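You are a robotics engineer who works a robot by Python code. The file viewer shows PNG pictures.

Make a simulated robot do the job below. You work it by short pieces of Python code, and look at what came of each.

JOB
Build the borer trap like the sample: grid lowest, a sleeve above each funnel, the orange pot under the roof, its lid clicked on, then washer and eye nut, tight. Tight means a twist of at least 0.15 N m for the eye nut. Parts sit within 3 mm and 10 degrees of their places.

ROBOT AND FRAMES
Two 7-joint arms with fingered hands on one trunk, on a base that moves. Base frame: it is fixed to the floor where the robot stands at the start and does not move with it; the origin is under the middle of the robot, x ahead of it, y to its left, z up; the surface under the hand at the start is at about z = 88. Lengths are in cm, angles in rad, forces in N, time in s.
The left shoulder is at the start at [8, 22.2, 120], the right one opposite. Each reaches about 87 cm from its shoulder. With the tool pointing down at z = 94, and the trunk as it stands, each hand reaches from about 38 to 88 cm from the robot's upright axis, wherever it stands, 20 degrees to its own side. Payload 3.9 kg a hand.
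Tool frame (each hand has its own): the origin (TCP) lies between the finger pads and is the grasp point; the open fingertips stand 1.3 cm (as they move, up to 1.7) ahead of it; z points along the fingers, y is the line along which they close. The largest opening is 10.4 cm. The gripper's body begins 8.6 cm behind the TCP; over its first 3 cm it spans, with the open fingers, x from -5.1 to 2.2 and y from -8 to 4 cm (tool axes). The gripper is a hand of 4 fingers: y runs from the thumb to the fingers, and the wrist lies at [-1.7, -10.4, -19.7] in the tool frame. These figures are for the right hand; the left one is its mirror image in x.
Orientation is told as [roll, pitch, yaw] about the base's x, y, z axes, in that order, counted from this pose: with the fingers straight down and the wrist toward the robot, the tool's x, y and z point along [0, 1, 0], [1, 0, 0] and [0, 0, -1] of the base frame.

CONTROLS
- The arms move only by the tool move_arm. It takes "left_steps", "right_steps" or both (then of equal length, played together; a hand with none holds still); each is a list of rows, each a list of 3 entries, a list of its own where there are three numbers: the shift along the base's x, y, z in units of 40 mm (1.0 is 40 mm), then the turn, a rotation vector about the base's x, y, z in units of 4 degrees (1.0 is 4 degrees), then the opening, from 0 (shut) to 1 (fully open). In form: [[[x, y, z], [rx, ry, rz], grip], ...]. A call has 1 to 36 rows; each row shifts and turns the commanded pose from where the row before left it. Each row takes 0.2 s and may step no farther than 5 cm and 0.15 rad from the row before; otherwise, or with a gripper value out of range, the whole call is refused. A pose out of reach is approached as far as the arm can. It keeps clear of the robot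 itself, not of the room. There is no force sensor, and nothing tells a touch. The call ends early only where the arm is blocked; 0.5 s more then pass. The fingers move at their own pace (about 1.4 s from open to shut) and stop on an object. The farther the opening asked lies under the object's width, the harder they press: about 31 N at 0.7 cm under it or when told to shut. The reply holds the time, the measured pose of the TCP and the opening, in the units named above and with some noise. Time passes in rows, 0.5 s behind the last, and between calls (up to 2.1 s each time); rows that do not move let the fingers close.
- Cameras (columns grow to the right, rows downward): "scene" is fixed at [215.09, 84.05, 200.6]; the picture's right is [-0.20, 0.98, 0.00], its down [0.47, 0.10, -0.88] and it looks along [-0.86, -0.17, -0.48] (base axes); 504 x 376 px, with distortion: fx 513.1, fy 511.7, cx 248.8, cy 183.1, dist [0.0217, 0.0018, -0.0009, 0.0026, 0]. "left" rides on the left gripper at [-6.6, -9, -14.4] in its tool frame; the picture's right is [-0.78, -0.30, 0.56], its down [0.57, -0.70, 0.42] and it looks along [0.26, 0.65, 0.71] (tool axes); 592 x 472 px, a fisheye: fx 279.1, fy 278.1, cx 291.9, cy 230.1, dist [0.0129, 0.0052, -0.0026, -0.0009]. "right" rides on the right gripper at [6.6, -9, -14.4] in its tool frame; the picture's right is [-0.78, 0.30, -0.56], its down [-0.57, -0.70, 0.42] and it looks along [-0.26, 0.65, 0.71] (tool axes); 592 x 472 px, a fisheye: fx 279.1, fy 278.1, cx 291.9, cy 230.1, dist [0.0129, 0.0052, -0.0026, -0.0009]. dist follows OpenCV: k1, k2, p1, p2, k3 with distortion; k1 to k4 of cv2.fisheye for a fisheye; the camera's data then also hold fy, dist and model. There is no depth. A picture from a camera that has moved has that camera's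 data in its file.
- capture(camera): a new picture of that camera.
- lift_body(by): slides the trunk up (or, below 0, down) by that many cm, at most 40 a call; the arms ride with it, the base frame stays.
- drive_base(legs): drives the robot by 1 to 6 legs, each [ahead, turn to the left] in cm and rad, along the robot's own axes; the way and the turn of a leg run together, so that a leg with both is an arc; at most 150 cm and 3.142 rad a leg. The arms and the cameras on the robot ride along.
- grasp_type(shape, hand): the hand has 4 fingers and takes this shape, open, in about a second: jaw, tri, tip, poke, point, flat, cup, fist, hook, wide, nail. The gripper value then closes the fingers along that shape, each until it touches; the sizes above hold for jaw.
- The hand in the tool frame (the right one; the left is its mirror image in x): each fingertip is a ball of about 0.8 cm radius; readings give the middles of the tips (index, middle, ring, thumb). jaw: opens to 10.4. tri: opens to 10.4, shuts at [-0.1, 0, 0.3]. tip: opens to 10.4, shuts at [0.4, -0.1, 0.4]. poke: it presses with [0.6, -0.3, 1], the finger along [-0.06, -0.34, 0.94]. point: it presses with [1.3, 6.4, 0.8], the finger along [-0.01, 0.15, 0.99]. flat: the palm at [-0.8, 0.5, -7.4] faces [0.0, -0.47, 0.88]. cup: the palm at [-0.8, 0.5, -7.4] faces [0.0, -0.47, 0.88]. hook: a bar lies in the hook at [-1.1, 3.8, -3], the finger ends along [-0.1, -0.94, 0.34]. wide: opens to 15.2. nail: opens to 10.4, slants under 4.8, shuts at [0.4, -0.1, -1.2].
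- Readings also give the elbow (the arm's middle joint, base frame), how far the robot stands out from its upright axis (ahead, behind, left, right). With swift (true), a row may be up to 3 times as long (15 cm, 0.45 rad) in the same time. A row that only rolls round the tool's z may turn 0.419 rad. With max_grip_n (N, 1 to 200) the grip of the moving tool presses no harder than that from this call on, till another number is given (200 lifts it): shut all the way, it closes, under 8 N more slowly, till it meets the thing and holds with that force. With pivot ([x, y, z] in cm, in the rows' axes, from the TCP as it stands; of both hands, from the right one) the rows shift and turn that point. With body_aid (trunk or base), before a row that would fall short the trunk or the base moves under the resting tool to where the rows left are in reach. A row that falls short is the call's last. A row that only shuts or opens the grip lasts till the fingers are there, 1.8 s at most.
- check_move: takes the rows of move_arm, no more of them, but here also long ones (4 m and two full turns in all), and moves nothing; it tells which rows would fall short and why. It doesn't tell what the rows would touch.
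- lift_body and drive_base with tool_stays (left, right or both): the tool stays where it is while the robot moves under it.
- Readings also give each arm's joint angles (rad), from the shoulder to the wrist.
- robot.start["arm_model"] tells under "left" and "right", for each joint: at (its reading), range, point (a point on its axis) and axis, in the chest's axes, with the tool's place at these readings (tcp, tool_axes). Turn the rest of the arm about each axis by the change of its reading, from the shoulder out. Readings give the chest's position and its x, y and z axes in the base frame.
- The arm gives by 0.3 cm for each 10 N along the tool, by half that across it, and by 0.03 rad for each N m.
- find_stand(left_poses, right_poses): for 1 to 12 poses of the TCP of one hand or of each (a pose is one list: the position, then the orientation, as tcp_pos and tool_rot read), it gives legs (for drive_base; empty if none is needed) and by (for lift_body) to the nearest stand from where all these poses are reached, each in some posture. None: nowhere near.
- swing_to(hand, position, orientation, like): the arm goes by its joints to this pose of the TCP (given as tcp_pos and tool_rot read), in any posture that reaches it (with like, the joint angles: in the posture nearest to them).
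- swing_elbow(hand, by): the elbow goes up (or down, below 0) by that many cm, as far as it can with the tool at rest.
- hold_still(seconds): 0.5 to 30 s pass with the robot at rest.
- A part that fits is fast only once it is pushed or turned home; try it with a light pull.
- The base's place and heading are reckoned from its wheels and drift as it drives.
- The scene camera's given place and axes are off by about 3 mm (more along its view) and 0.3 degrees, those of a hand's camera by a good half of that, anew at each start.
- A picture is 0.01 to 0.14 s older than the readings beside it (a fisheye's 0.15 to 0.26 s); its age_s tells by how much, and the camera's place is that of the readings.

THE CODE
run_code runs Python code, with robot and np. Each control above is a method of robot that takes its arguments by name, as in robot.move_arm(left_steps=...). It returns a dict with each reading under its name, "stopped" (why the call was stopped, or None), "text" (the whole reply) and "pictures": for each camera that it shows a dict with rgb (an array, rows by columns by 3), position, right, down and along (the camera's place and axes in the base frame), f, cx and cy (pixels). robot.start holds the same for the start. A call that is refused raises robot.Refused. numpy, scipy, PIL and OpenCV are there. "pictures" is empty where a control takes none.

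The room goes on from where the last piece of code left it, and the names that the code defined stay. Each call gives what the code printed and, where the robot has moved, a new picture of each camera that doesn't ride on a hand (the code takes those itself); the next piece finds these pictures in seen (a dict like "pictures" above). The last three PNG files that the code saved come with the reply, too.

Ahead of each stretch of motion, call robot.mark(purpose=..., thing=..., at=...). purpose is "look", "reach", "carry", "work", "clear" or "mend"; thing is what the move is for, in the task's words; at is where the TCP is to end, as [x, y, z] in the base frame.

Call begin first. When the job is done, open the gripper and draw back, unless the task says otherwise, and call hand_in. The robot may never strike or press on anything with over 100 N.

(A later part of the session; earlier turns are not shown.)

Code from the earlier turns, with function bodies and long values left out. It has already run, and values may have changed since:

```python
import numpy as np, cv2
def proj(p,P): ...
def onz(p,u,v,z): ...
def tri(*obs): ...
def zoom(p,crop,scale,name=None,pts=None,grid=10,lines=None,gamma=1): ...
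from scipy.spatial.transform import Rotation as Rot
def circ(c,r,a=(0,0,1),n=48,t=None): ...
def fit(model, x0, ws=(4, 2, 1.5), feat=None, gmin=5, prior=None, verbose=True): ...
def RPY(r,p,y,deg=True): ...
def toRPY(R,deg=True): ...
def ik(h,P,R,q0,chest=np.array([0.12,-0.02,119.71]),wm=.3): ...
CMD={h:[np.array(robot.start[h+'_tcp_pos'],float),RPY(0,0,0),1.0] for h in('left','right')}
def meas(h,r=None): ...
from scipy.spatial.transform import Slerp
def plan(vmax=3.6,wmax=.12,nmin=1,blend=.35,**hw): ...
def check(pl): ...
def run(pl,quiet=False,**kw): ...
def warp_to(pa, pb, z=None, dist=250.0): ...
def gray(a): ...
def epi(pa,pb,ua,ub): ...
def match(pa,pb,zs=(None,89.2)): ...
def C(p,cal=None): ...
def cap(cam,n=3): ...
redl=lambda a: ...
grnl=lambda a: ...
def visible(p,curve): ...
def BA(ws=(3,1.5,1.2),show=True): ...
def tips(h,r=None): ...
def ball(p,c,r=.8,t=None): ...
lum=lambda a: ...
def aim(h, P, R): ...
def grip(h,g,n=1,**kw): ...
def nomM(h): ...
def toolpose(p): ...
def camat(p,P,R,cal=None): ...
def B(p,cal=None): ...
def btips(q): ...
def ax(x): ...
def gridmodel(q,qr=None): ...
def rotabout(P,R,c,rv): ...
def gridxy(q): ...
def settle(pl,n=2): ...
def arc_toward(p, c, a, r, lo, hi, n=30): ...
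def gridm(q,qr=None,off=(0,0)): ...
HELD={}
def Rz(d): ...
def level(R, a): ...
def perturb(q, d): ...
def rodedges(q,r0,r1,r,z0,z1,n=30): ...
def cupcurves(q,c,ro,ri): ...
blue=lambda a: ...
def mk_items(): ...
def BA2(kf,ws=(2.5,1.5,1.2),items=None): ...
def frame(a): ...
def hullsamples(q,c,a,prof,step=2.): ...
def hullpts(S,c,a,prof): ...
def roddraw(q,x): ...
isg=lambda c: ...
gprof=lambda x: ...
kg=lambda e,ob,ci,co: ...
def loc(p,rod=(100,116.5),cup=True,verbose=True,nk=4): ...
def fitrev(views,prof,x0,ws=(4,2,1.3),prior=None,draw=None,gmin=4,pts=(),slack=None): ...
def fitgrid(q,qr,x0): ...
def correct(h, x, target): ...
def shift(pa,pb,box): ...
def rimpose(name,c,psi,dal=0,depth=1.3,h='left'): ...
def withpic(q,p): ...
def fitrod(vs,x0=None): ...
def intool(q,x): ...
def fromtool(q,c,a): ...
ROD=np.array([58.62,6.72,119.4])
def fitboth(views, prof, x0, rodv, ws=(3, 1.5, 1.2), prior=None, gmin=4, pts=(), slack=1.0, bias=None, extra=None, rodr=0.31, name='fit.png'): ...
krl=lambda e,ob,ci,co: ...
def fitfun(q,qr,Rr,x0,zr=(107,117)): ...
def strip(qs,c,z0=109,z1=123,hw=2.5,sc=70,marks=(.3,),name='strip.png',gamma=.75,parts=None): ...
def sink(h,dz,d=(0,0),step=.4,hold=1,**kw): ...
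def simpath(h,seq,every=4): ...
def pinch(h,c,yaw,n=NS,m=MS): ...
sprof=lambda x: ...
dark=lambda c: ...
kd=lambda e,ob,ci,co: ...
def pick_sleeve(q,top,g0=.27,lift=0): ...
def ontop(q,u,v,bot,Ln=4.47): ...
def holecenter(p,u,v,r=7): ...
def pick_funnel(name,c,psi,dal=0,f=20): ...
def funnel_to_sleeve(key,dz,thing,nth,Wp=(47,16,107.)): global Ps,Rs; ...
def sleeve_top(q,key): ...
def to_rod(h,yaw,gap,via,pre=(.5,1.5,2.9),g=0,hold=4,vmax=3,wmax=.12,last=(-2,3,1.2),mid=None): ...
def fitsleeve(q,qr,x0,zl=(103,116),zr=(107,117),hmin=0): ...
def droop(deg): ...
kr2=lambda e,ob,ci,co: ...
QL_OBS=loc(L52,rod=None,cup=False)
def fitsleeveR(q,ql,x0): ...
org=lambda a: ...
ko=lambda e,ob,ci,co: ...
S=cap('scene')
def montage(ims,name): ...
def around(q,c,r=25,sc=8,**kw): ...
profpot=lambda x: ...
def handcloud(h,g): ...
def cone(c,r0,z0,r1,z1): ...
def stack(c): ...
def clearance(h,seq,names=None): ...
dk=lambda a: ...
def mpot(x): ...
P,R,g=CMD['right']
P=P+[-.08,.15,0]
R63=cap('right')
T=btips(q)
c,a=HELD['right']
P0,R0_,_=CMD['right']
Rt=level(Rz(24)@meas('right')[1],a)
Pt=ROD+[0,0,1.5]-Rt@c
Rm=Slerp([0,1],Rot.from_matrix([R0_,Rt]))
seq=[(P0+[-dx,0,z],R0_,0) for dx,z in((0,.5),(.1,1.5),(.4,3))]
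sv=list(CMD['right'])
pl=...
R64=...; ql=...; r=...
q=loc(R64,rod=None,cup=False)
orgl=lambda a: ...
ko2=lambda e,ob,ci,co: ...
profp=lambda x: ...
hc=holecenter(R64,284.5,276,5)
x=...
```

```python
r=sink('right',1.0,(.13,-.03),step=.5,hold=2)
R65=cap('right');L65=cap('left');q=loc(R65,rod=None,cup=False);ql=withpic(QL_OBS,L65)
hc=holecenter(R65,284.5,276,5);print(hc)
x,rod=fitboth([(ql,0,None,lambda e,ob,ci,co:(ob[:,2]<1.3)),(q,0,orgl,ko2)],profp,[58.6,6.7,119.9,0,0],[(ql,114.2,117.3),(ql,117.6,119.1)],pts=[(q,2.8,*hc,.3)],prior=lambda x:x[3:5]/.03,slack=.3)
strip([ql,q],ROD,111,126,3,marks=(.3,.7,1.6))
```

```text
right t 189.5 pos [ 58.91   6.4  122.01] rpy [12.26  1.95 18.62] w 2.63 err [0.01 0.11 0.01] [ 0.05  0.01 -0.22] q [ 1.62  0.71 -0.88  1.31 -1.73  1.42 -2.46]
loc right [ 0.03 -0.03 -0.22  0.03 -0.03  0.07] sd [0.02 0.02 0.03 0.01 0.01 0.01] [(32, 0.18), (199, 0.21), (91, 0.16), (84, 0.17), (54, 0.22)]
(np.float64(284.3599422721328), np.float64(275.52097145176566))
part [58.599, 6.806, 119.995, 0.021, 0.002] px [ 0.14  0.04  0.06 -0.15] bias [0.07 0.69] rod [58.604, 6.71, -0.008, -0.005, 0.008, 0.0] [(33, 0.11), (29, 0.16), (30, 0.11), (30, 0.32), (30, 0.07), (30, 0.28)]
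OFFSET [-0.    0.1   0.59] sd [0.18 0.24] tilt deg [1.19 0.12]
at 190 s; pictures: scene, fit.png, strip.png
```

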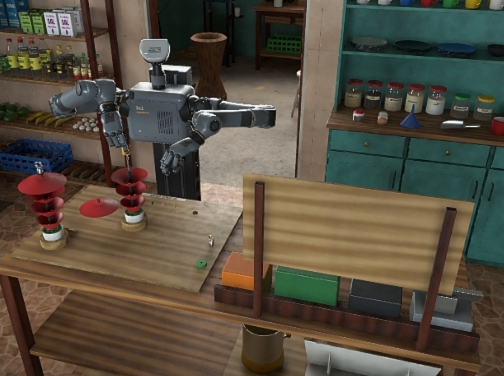

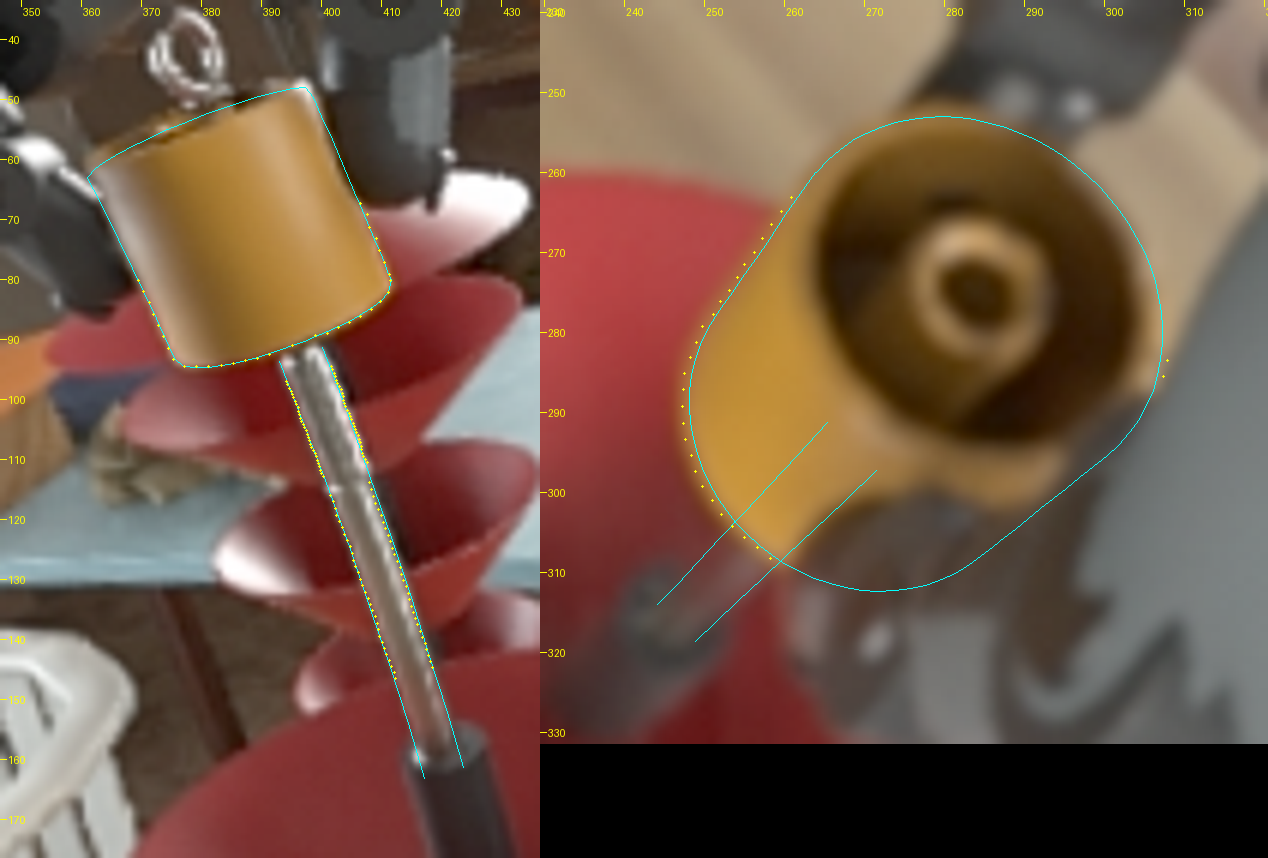

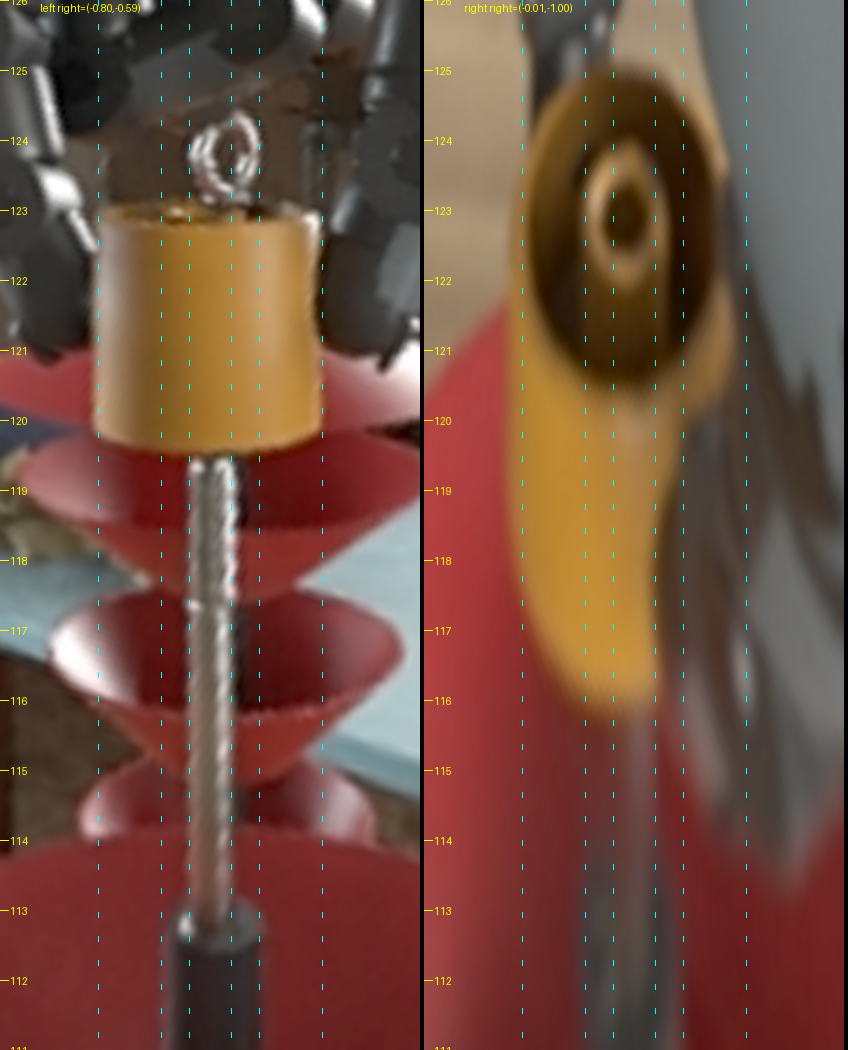

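```python
r=sink('right',3.4,(0,-.09),step=.4,hold=2)
R66=cap('right');L66=cap('left');q=loc(R66,rod=None,cup=False);ql=withpic(QL_OBS,L66)
strip([ql,q],ROD,111,126,3,marks=(.3,.7,1.6))
```

```text
right t 191.8 pos [ 58.91   6.2  118.48] rpy [12.26  1.95 18.62] w 2.63 err [ 0.01 -0.   -0.12] [ 0.05  0.01 -0.22] q [ 1.56  0.73 -0.9   1.37 -1.76  1.37 -2.43]
loc right [ 0.03  0.06 -0.14  0.   -0.04 -0.02] sd [0.02 0.02 0.03 0.02 0.01 0.01] [(31, 0.09), (78, 0.22), (137, 0.22), (87, 0.19), (82, 0.21)]
at 192 s; pictures: scene, strip.png
```

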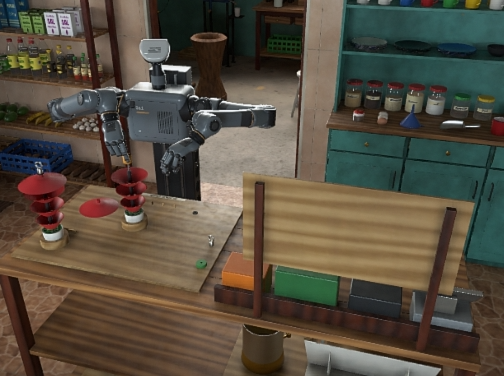

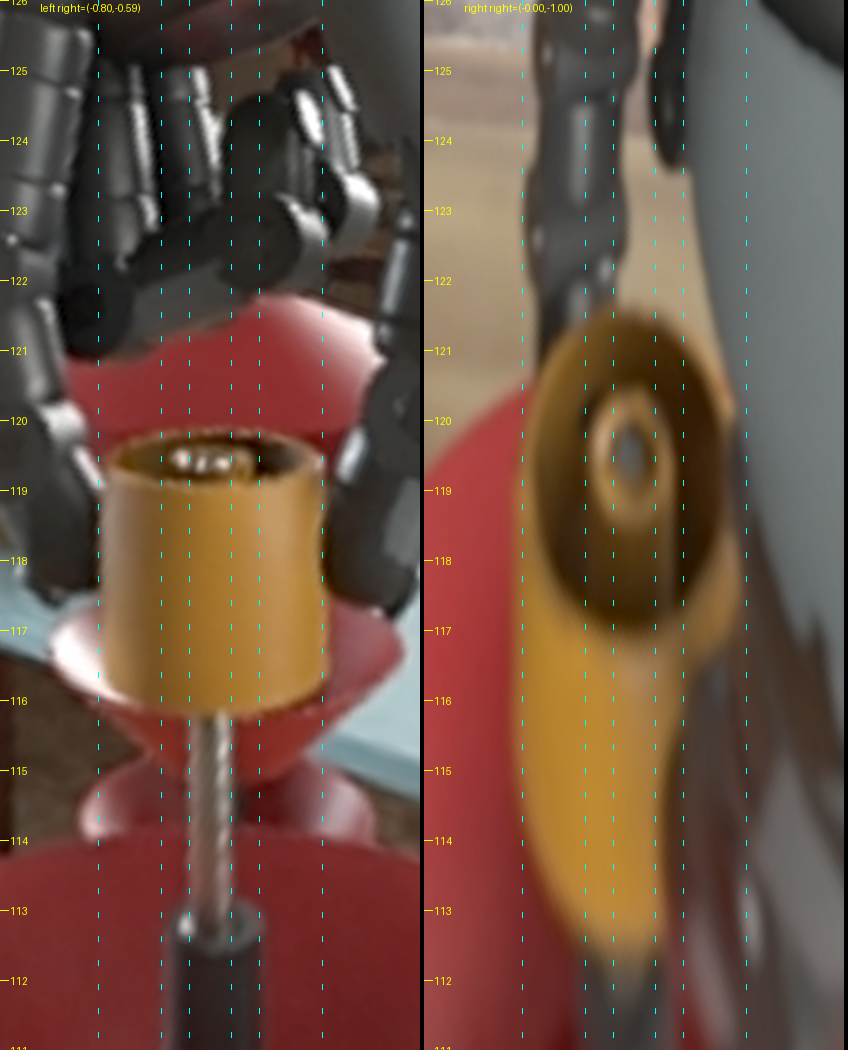

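```python
P,R,g=CMD['right']
r=run(settle(plan(vmax=1.1,right=[(P-[0,0,3.55],R,0)]),2))
L67=cap('left');ql=withpic(QL_OBS,L67);R67=cap('right');q=loc(R67,rod=None,cup=False)
strip([ql,q],ROD,109,124,3,marks=(.3,.7,1.6))
cs=C(S);print('box',[onz(cs,u,v,88).round(1) for u,v in((221,284),(252,290))],onz(QL_OBS,188,420,88),onz(QL_OBS,145,452,88))
print(tri((cs,221,270),(QL_OBS,142,360)),tri((cs,231,251),(QL_OBS,144,399)))
LID=np.array([78.2,39.43,89.1])
for yaw in(-10,-25,-40,-55):
    print(yaw,ik('left',LID+[0,0,1.3],RPY(0,0,yaw),np.array(r['left_joint angles']),wm=.1),ik('left',ROD+[0,0,-2],RPY(0,0,yaw),np.array(r['left_joint angles']),wm=.1))
```

```text
right t 193.6 pos [ 58.8    6.29 115.14] rpy [12.26  1.95 18.62] w 2.65 err [-0.1   0.09  0.09] [ 0.05  0.01 -0.22] q [ 1.5   0.73 -0.92  1.42 -1.79  1.33 -2.41]
loc right [ 0.06  0.02 -0.15  0.03 -0.08 -0.04] sd [0.02 0.02 0.03 0.02 0.01 0.01] [(30, 0.12), (73, 0.22), (119, 0.21), (91, 0.21), (80, 0.15)]
box [array([85.4, 48.5, 88. ]), array([86.2, 59.3, 88. ])] [81.87 51.86 88.  ] [82.99 65.95 88.  ]
(array([91.44, 50.22, 98.9 ]), [0.11, 0.11]) (array([81.31, 51.25, 99.19]), [0.1, 0.1])
-10 (array([ 1.12,  0.75, -0.87,  0.63,  1.36, -0.86, -0.19]), np.float64(0.001495177276842604), np.float64(0.5925975577654147)) (array([ 1.37,  0.99, -0.88,  1.99,  1.18, -1.56,  1.05]), np.float64(0.00025142650114095145), np.float64(0.45144101778501966))
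-25 (array([ 1.22,  0.67, -0.83,  0.36,  1.59, -0.94, -0.7 ]), np.float64(1.1443236012421187), np.float64(0.3268978971858236)) (array([ 1.32,  1.01, -0.8 ,  1.97,  1.28, -1.45,  0.76]), np.float64(0.0002078409072654862), np.float64(0.5415373952900866))
-40 (array([ 1.21,  0.68, -0.7 ,  0.36,  1.59, -1.07, -0.99]), np.float64(3.1218471998928568), np.float64(0.3255649375303458)) (array([ 1.3 ,  1.02, -0.76,  1.92,  1.43, -1.37,  0.46]), np.float64(0.0001887436834456706), np.float64(0.5948157907262075))
-55 (array([ 1.2 ,  0.68, -0.62,  0.36,  1.59, -1.19, -1.23]), np.float64(5.257726348743856), np.float64(0.3248869750404253)) (array([ 1.29,  1.  , -0.72,  1.83,  1.59, -1.36,  0.14]), np.float64(0.00020156690865216867), np.float64(0.6452619290155521))
at 194 s; pictures: scene, strip.png
```

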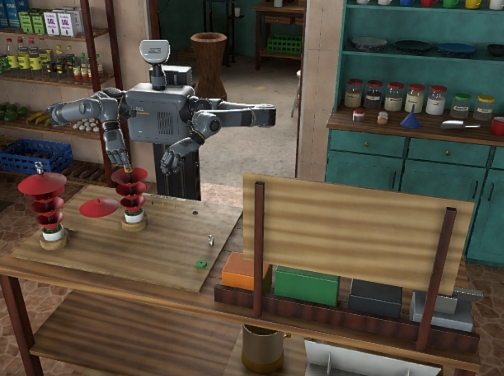

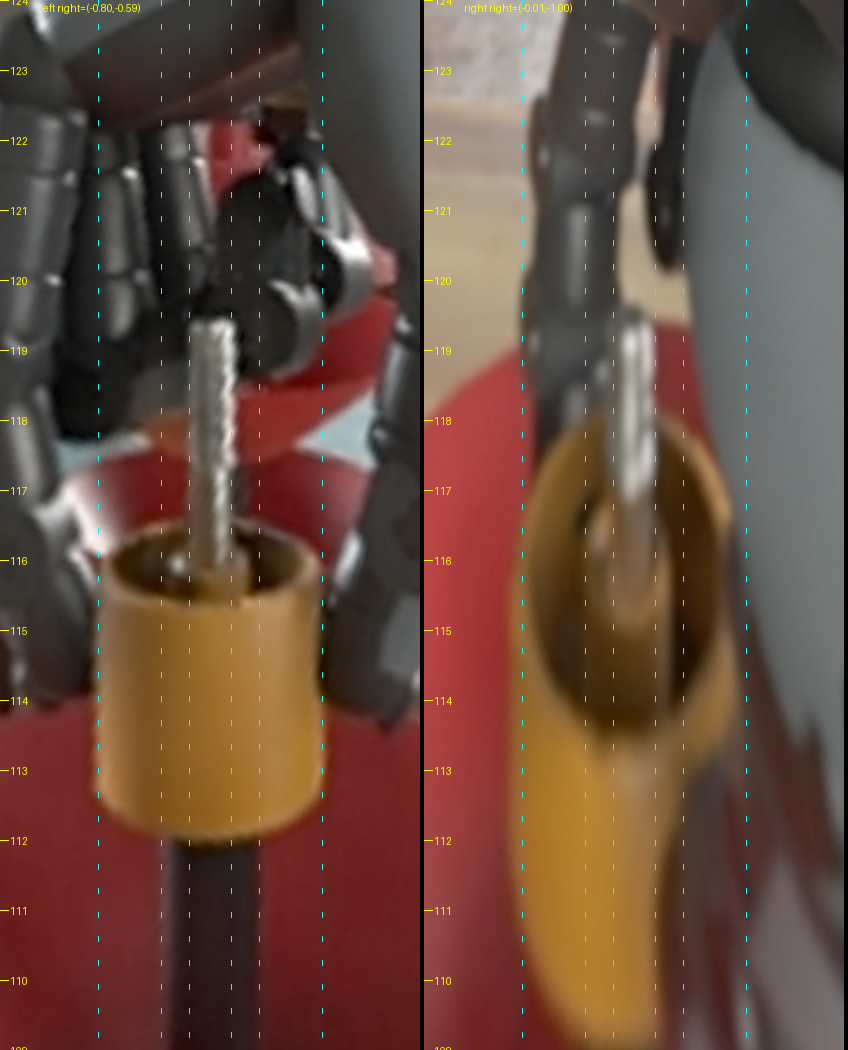

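```python
P,R,_=CMD['right'];d=np.array([np.cos(np.radians(-56)),np.sin(np.radians(-56)),0])
robot.mark(purpose='clear',thing='orange pot',at=[58,-10,114])
grip('right',.46,2)
Rl=RPY(0,0,5);MT=np.array([.05,0,.35]);Pl=LID+[0,0,1.0]-Rl@MT;print(Pl)
PO,RO=np.array([58,-10,114.]),RPY(15,-25,10)
pl=settle(plan(vmax=3.2,blend=.45,right=[(P+[0,0,1.2]+d*1.5,R,.46),(P+d*7+[0,0,2],R,.44),(PO,RO,.3)],left=[(Pl+[-3,-2,9],Rl,.48),(Pl+[0,0,2.2],Rl,.48)]),3)
clearance('right',pl['right']);clearance('left',pl['left']);simpath('left',pl['left']);r=check(pl)
if 'every row' in r['text']:
    robot.mark(purpose='reach',thing='lid',at=[float(v) for v in Pl])
    r=run(pl)
    L68=cap('left');R68=cap('right');q=B(L68);T=btips(q);print(r['left_fingertips'],T)
    QR2=loc(R68,rod=None,cup=False)
    zoom(q,(230,200,380,370),6,'a.png',lines=[circ(LID,1.85),circ(LID+[0,0,1.2],1.85)]+[ball(q,t) for t in T[[0,1,3]]],gamma=.8)
    strip([QR2],ROD,107,122,3,marks=(.3,.7,1.6))
```

```text
right t 195.3 pos [ 58.79   6.29 115.16] rpy [12.26  1.95 18.62] w 4.75 err [-0.11  0.09  0.11] [ 0.05  0.01 -0.22] q [ 1.5   0.73 -0.92  1.42 -1.79  1.33 -2.41]
[78.2  39.38 90.45]
right 16 {'sample': (np.float64(7.3), 9), 'stack': (np.float64(4.4), 0), 'rod': (np.float64(2.2), 0), 'roof': (np.float64(20.1), 12), 'label': (np.float64(24.9), 12)}
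left 16 {'sample': (np.float64(33.0), 0), 'stack': (np.float64(7.9), 0), 'rod': (np.float64(13.9), 0), 'roof': (np.float64(37.0), 0), 'label': (np.float64(41.2), 1)}
0 [ 0.59  1.58 -0.32  2.11  1.64 -0.78  0.31] 0.0 0.41 elb [ 16.  50. 122.] wr [ 47.  35. 129.]
4 [ 0.77  1.35 -0.58  1.83  1.3  -0.95  0.47] 0.0 0.68 elb [ 21.  48. 118.] wr [ 54.  36. 125.]
8 [ 0.98  1.06 -0.81  1.33  1.07 -1.05  0.52] 0.0 0.95 elb [ 29.  43. 116.] wr [ 63.  38. 120.]
12 [ 1.06  0.83 -0.89  0.87  1.08 -0.89  0.34] 0.0 0.83 elb [ 33.  37. 114.] wr [ 68.  40. 112.]
15 [ 1.06  0.83 -0.89  0.87  1.08 -0.89  0.34] 0.0 0.83 elb [ 33.  37. 114.] wr [ 68.  40. 112.]
rows 16 every row is in reach
left fingertips at the last pose, as now bent (base frame): [[80.5, 38.7, 92.0], [80.4, 40.7, 92.0], [77.2, 42.4, 97.8], [75.8, 39.2, 92.1]]
right fingertips at the last pose, as now bent (base frame): [[60.5, -8.5, 115.1], [56.3, -12.6, 117.6], [56.2, -14.7, 117.7], [55.1, -10.5, 112.3]]
right t 198.7 pos [ 57.99  -9.99 114.01] rpy [ 15.01 -24.98   9.97] w 3.23 err [-0.01  0.01  0.01] [ 0.01  0.02 -0.03] q [ 1.03  1.41 -0.71  2.05 -2.03  0.82 -2.19]
left t 198.7 pos [78.06 39.37 92.43] rpy [-0.23  0.17  4.98] w 4.88 err [-0.14 -0.01 -0.22] [-0.24  0.15 -0.01] q [ 1.06  0.82 -0.87  0.85  1.08 -0.9   0.33]
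[[-0.95, 3.26, 0.44], [1.12, 3.33, 0.37], [3.05, -0.65, -5.5], [0.03, -3.3, 0.27]] [[81.39 38.75 91.95]
 [81.28 40.81 92.01]
 [77.16 42.41 97.88]
 [74.77 39.15 92.13]]
loc right [-0.08  0.01 -0.07  0.07 -0.01 -0.04] sd [0.02 0.02 0.06 0.03 0.02 0.02] [(25, 0.09), (41, 0.22), (12, 0.27), (22, 0.22), (33, 0.06)]
at 199 s; pictures: scene, a.png, strip.png
```

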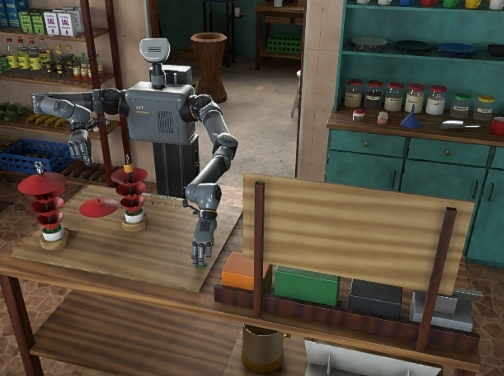

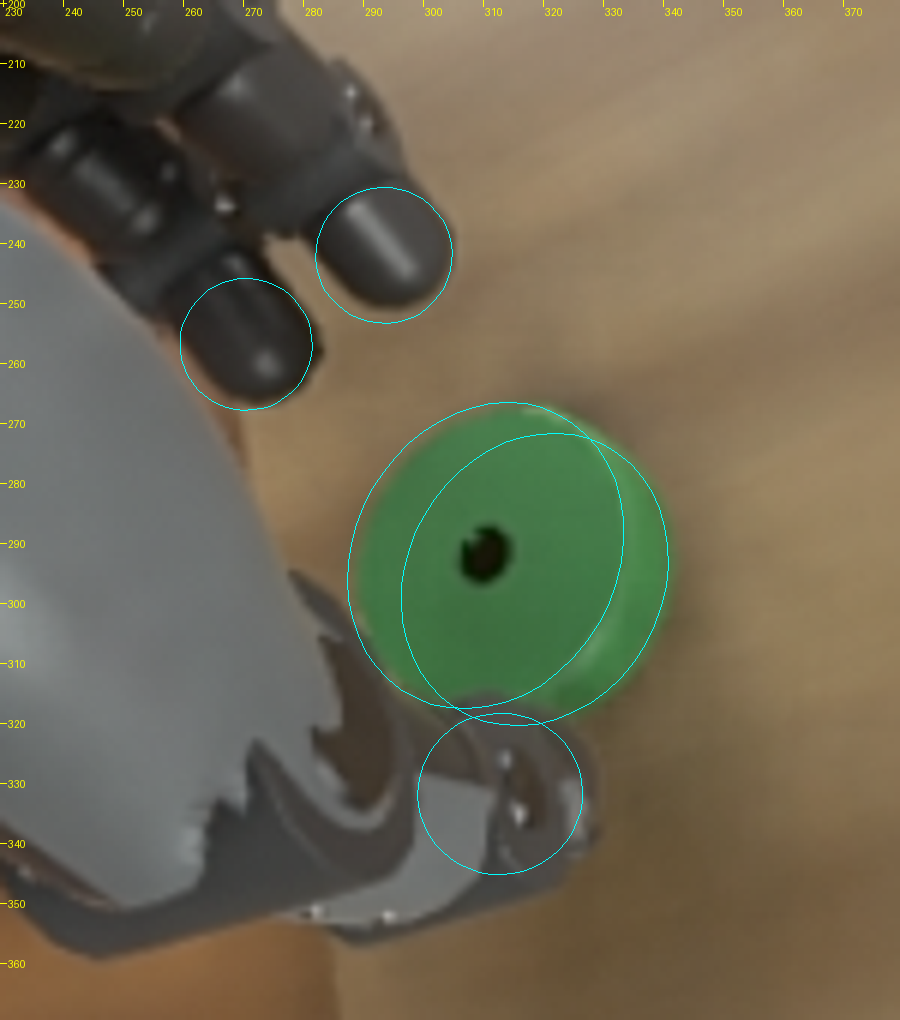

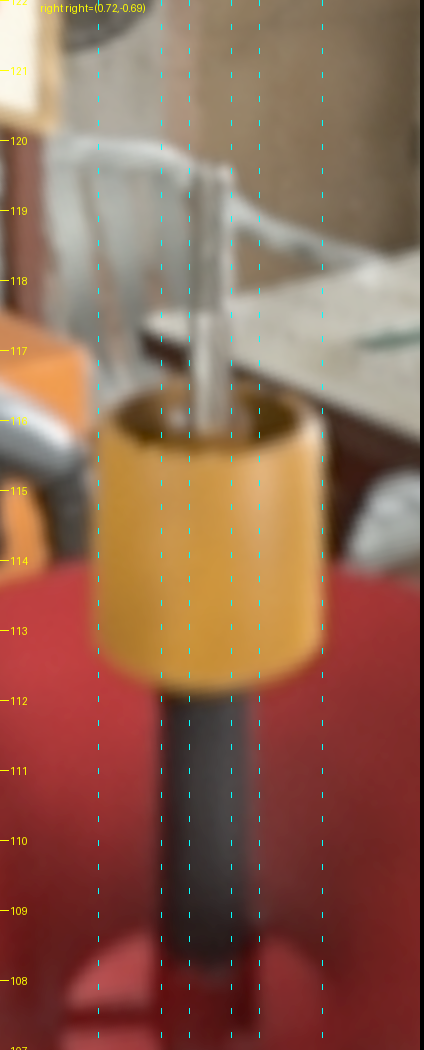

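```python
hc=holecenter(L68,310,292,7);print(hc,onz(q,*hc,90.3))
profl=lambda x:[[(x[5],0),(x[5],x[6])]]
xl=fitrev([(q,0,grnl,kg)],profl,[78.2,39.43,89.1,0,0,1.8,1.2],ws=(2.5,1.5,1.2),prior=lambda x:np.r_[(x[2]-89.1)/.03,x[3:5]/.002],draw=True,pts=[(q,lambda x:x[6],*hc,.3)],slack=[.1])
Pt=np.r_[xl[:2],90.47]-Rl@np.array([.07,0,0]);Pc,_=aim('left',Pt,Rl);P0=CMD['left'][0];print(Pc-P0)
r=run({'left':[(np.r_[P0[:2]+(Pc[:2]-P0[:2])*min(1,s*1.8)*.8,P0[2]+(Pc[2]-P0[2])*s],Rl,.48) for s in(.25,.6,.87,1,1,1)]})
L69=cap('left');q=B(L69);T=btips(q);print(r['left_fingertips'],T)
hc=holecenter(L69,*proj(q,np.r_[xl[:2],90.3]),7);print(hc,onz(q,*hc,90.3),tri((B(L68),*holecenter(L68,310,292,7)),(q,*hc)))
zoom(q,(230,200,380,370),6,'a.png',lines=[circ(xl[:3],1.8),circ(xl[:3]+[0,0,1.2],1.8)]+[ball(q,t) for t in T[[0,1,3]]],gamma=.8)
```

```text
(np.float64(310.4442814667988), np.float64(292.1999603567889)) [78.12 39.37 90.3 ]
fit [78.149, 39.361, 89.1, 0.0, -0.0, 1.831, 1.14] px [0. 0.] sd [0.022, 0.02, 0.03, 0.002, 0.002, 0.013, 0.042] [(73, 0.16)]
[ 0.09 -0.08 -1.96]
left t 199.9 pos [78.37 39.27 90.56] rpy [-0.17 -0.06  4.87] w 4.87 err [ 0.09 -0.05 -0.13] [-0.17 -0.07 -0.13] q [ 1.05  0.79 -0.88  0.8   1.07 -0.86  0.31]
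[[-0.95, 3.26, 0.44], [1.12, 3.33, 0.37], [3.05, -0.65, -5.5], [0.03, -3.3, 0.27]] [[81.59 38.67 90.13]
 [81.48 40.74 90.2 ]
 [77.34 42.34 96.06]
 [74.97 39.08 90.29]]
(np.float64(295.7118152950516), np.float64(286.73192643556496)) [78.23 39.36 90.3 ] (array([77.78, 39.01, 91.03]), [0.04, 0.04])
at 200 s; pictures: scene, fit.png, a.png
```

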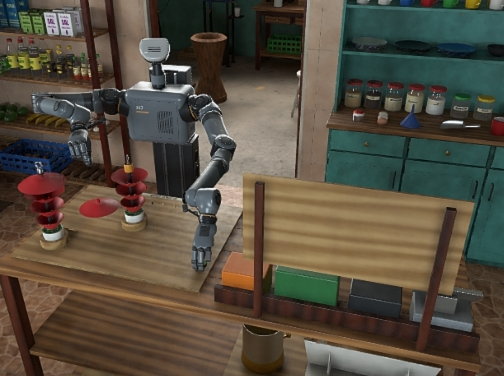

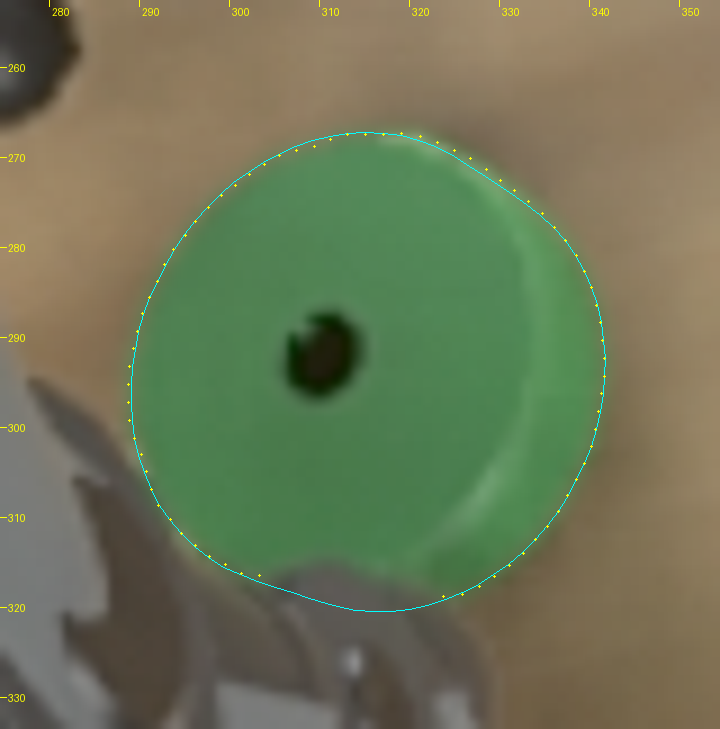

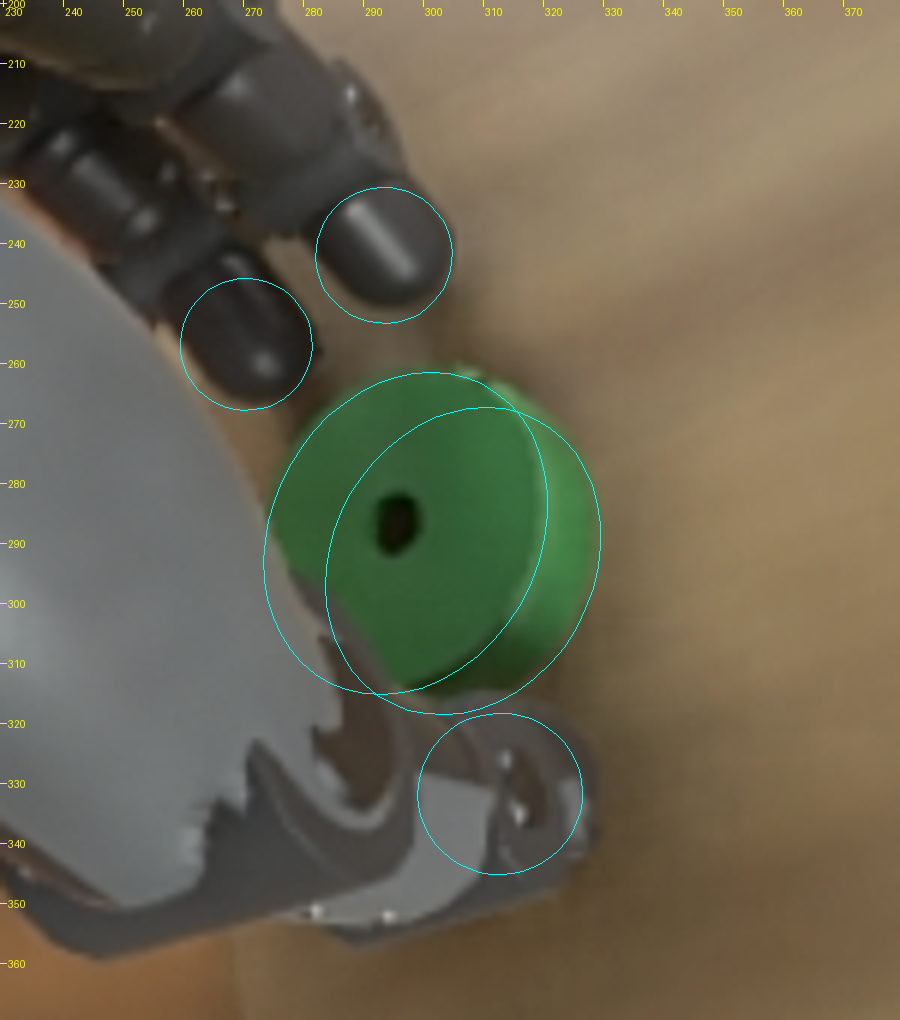

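```python
P,R,g=CMD['left'];P=P+[0,0,-.2]
r=run({'left':[(P,R,.46),(P,R,.44)]+[(P,R,0)]*5},max_grip_n=8)
L70=cap('left');q=B(L70);T=btips(q);print(r['left_fingertips'],T)
hc=holecenter(L70,294,286,8);print(hc,onz(q,*hc,90.25))
xl=fitrev([(q,0,grnl,kg)],profl,[78.2,39.4,89.1,0,0,1.83,1.14],ws=(3,1.5,1.2),prior=lambda x:np.r_[(x[2]-89.1)/.1,x[3:5]/.03,(x[5]-1.83)/.02,(x[6]-1.14)/.02],draw=lambda q,x:[ball(q,t) for t in T[[0,1,3]]],pts=[(q,lambda x:x[6],*hc,.3)],slack=[.1])
```

```text
left t 201.6 pos [78.2  39.28 90.54] rpy [-0.29 -0.06  4.98] w 3.44 err [-0.08 -0.04  0.05] [-0.28 -0.08 -0.02] q [ 1.04  0.79 -0.88  0.81  1.07 -0.86  0.32]
[[-0.9, 2.53, 0.35], [1.07, 2.45, 0.24], [3.04, -0.7, -6.46], [-0.03, -2.26, 0.2]] [[80.79 38.62 90.11]
 [80.54 40.58 90.22]
 [77.22 42.3  96.9 ]
 [75.95 39.07 90.25]]
(np.float64(293.85152621967126), np.float64(282.63118532046263)) [78.47 39.34 90.25]
fit [78.516, 39.329, 89.096, -0.002, 0.022, 1.838, 1.124] px [ 0. -0.] sd [0.055, 0.043, 0.087, 0.018, 0.016, 0.015, 0.018] [(52, 0.18)]
at 202 s; pictures: scene, fit.png
```

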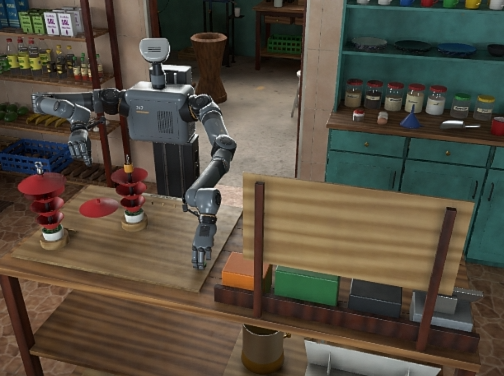

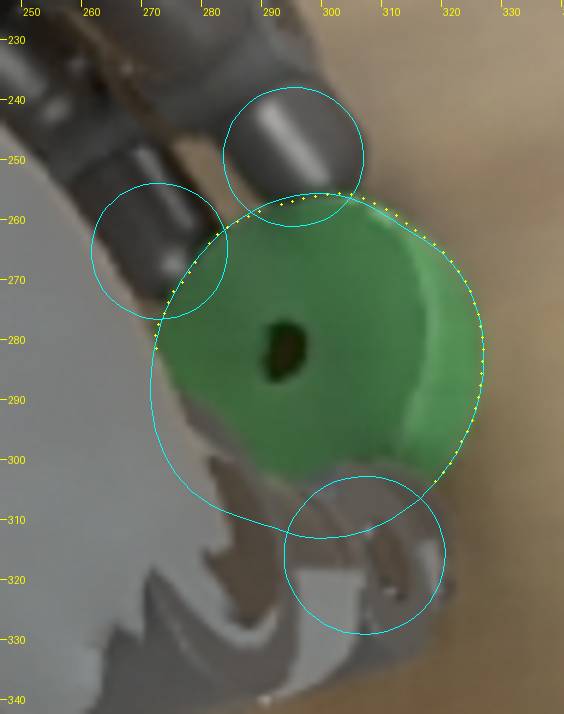

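```python
HELD['left']=intool(q,np.r_[xl[:3],0,0]);print(HELD['left'])
P,R,g=CMD['left']
robot.mark(purpose='carry',thing='lid',at=[58.6,6.7,116.5])
r=run({'left':[(P+[0,0,z],R,0) for z in(.4,1.2,2.4,3.2,3.2)]})
L71=cap('left');q=B(L71);T=btips(q);print(r['left_fingertips'])
x0=fromtool(q,*HELD['left']);hc=holecenter(L71,294,283,8);print(hc,x0)
xl=fitrev([(q,0,grnl,kg)],profl,np.r_[x0,1.83,1.14],ws=(3,1.5,1.2),prior=lambda x:np.r_[(x[2]-x0[2])/.15,x[3:5]/.1,(x[5]-1.835)/.01,(x[6]-1.13)/.01],draw=lambda q,x:[ball(q,t) for t in T[[0,1,3]]],pts=[(q,lambda x:x[6],*hc,.3)],slack=[.1])
```

```text
(array([0.01, 0.32, 1.36]), array([-0.,  0., -1.]))
left t 202.8 pos [78.34 39.22 93.63] rpy [-0.23  0.23  5.1 ] w 3.41 err [ 0.06 -0.1  -0.06] [-0.25  0.21  0.1 ] q [ 1.08  0.83 -0.89  0.85  1.09 -0.91  0.33]
[[-0.92, 2.3, 0.27], [1.07, 2.45, 0.24], [2.98, -0.46, -6.41], [-0.03, -2.26, 0.2]]
(np.float64(293.37885479621883), np.float64(283.6187819618782)) [78.62 39.29 92.21  0.   -0.  ]
fit [78.361, 39.078, 92.475, 0.027, 0.099, 1.843, 1.132] px [-0. -0.] sd [0.068, 0.045, 0.1, 0.019, 0.015, 0.009, 0.01] [(50, 0.16)]
at 203 s; pictures: scene, fit.png
```

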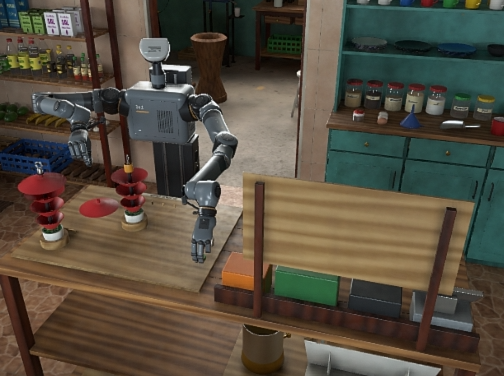

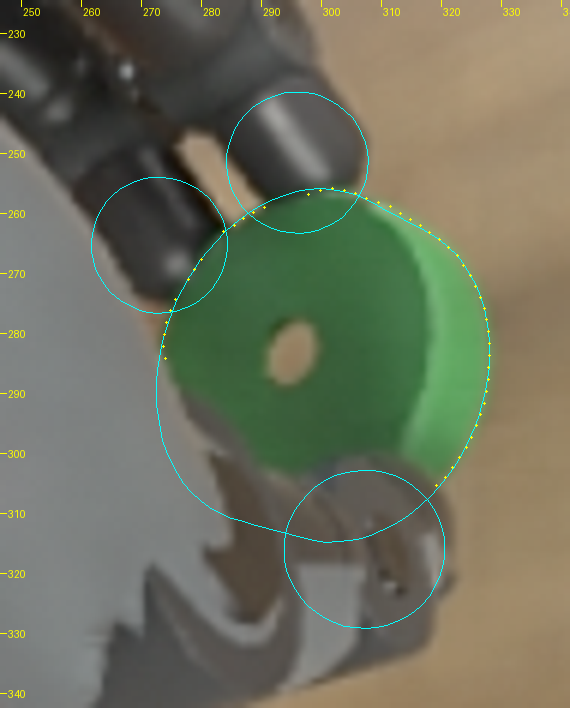

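```python
c,a=HELD['left'];P0,R0_,_=CMD['left']
Rt=RPY(0,0,-45);Pt=ROD+[0,0,1.6]-Rt@c;print(Pt)
Rm=Slerp([0,1],Rot.from_matrix([R0_,Rt]))
pl=settle(plan(vmax=3.4,blend=.5,left=[([73,33,106],Rm(.2).as_matrix(),0),([64,19,121],Rm(.75).as_matrix(),0),(Pt+[.5,3,1.0],Rt,0),(Pt,Rt,0)]),4)
clearance('left',[(P,R,.33) for P,R,g in pl['left']]);simpath('left',pl['left'])
r=check(pl)
if 'every row' in r['text']:
    r=run(pl)
    R72=cap('right');L72=cap('left');q=loc(L72,rod=None,cup=False);qr=withpic(QR2,R72);x0=fromtool(B(L72),*HELD['left']);print(x0)
    strip([q,qr],ROD,111,126,3,marks=(.3,1.6,1.83))
    zoom(q,(250,220,380,350),7,'a.png',gamma=.8)
```

```text
[ 58.4    6.92 122.36]
left 22 {'sample': (np.float64(19.9), 17), 'stack': (np.float64(9.4), 12), 'rod': (np.float64(2.5), 16), 'roof': (np.float64(34.0), 17), 'label': (np.float64(35.6), 17)}
0 [ 1.06  0.86 -0.88  0.92  1.08 -0.93  0.35] 0.0 0.89 elb [ 32.  38. 114.] wr [ 67.  40. 114.]
4 [ 1.06  1.07 -0.8   1.36  1.15 -1.13  0.42] 0.0 0.87 elb [ 29.  42. 117.] wr [ 63.  36. 124.]
8 [ 1.13  1.14 -0.71  1.6   1.32 -1.3   0.33] 0.0 0.71 elb [ 29.  43. 120.] wr [ 59.  31. 133.]
12 [ 1.27  1.11 -0.64  1.7   1.49 -1.45  0.26] 0.0 0.56 elb [ 30.  42. 123.] wr [ 56.  25. 141.]
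16 [ 1.35  0.99 -0.66  1.81  1.53 -1.48  0.32] 0.0 0.53 elb [ 33.  39. 124.] wr [ 52.  16. 142.]
20 [ 1.36  0.98 -0.67  1.82  1.52 -1.48  0.34] 0.0 0.53 elb [ 33.  38. 124.] wr [ 52.  15. 142.]
21 [ 1.36  0.98 -0.67  1.82  1.52 -1.48  0.34] 0.0 0.53 elb [ 33.  38. 124.] wr [ 52.  15. 142.]
rows 22 every row is in reach
left fingertips at the last pose, as now bent (base frame): [[59.4, 4.6, 121.8], [60.9, 6.0, 121.8], [60.1, 9.4, 128.5], [56.8, 8.5, 121.9]]
left t 207.3 pos [ 58.34   6.84 122.11] rpy [ -0.29  -0.11 -44.98] w 3.18 err [-0.06 -0.08 -0.25] [-0.28  0.12  0.02] q [ 1.35  0.97 -0.66  1.82  1.51 -1.48  0.34]
loc left [ 0.06 -0.01  0.02 -0.01  0.11  0.02] sd [0.01 0.01 0.02 0.01 0.01 0.01] [(59, 0.09), (45, 0.17), (166, 0.13), (85, 0.32), (75, 0.14), (22, 0.4)]
[ 58.55   6.67 120.74  -0.     0.  ]
at 207 s; pictures: scene, strip.png, a.png
```

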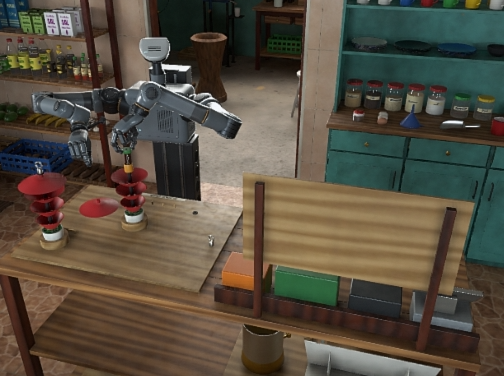

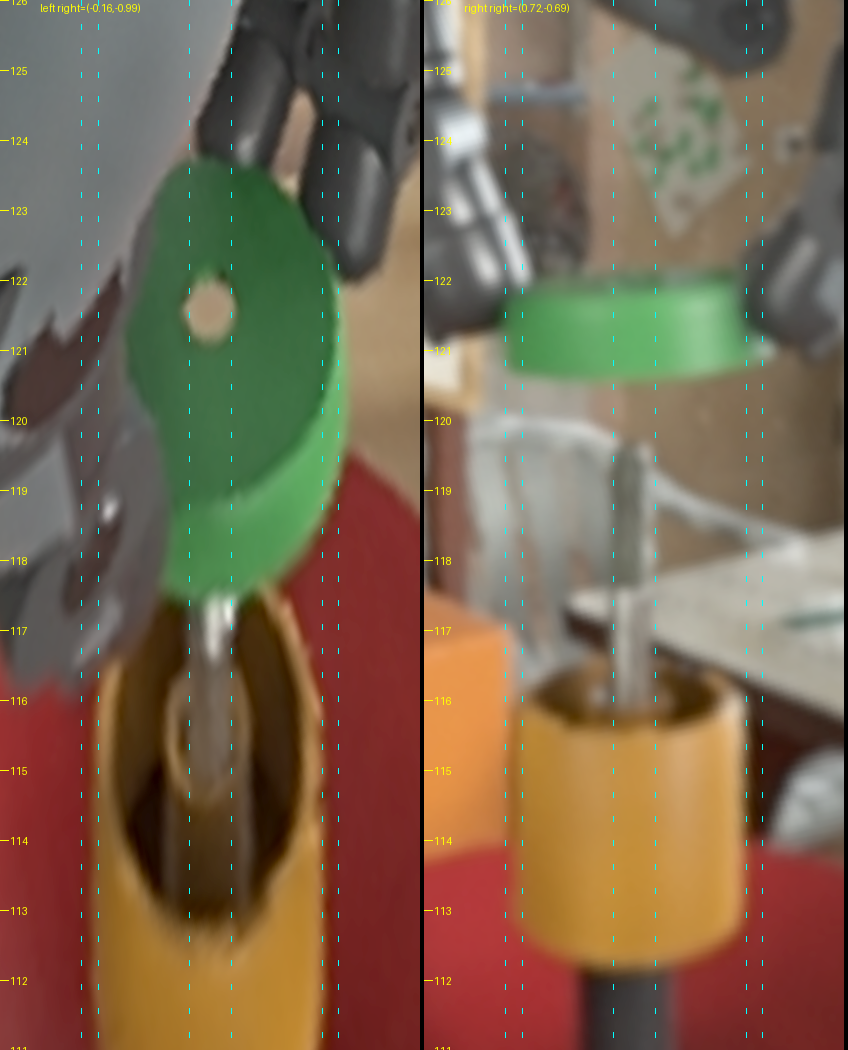

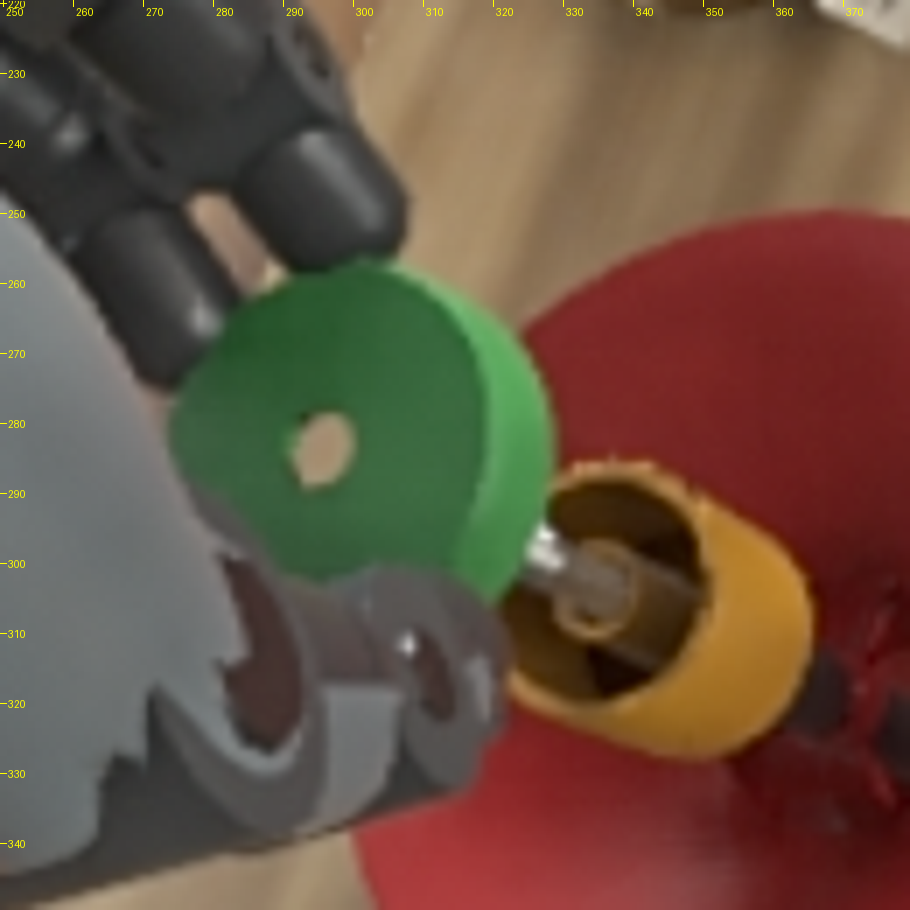

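```python
print(shift(R68,R72,(60,250,200,330)),shift(R68,R72,(150,380,330,450)))
QR2=loc(R72,rod=None,cup=False);qr=QR2
def bright(p,u,v,r=7,f=lambda a:a[...,0]-a[...,1]):
    y0,x0=int(round(v))-r,int(round(u))-r;a=f(p['rgb'][y0:y0+2*r+1,x0:x0+2*r+1].astype(float))
    lo,hi=np.percentile(a,20),np.percentile(a,92);w=np.clip((a-lo)/(hi-lo)*2-.5,0,1);Y,X=np.mgrid[:2*r+1,:2*r+1];w*=np.hypot(X-r,Y-r)<r
    return x0+(w*X).sum()/w.sum(),y0+(w*Y).sum()/w.sum()
hc=bright(L72,295,283.5,8);print(hc)
profl2=lambda x:[[(1.84,0),(1.82,1.13)]]
x,rod=fitboth([(q,0,grnl,kg),(qr,0,grnl,kg)],profl2,[58.7,6.65,120.8,0,0],[(qr,116.6,117.4),(qr,117.9,119.1)],pts=[(q,1.03,*hc,.3)],prior=lambda x:x[3:5]/.1,slack=.5,extra=lambda q,x:[circ(x[:3]+ax(x)*1.13,1.8,ax(x)),circ(x[:3]+ax(x)*1.13,.42,ax(x))])
strip([q,qr],ROD,111,126,3,marks=(.3,1.6,1.83))
```

```text
[-0.34 -0.46] [-0.27 -0.3 ]
loc right [-0.04 -0.02 -0.09  0.04  0.06 -0.07] sd [0.02 0.03 0.06 0.04 0.02 0.02] [(26, 0.11), (45, 0.18), (12, 0.11), (17, 0.23), (38, 0.18)]
(np.float64(295.69209039548025), np.float64(283.83003766478345))
part [58.536, 6.64, 120.758, -0.013, 0.04] px [ 0.56  0.64  1.05 -0.39] bias [ 0.02 -0.38] rod [58.654, 6.936, -0.007, 0.007, 0.0, -0.082] [(48, 0.16), (41, 0.1), (28, 0.72), (9, 0.4), (30, 0.11), (30, 0.25)]
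OFFSET [-0.12 -0.3   1.36] sd [0.2  0.22] tilt deg [-0.72  2.3 ]
at 207 s; pictures: fit.png, strip.png
```

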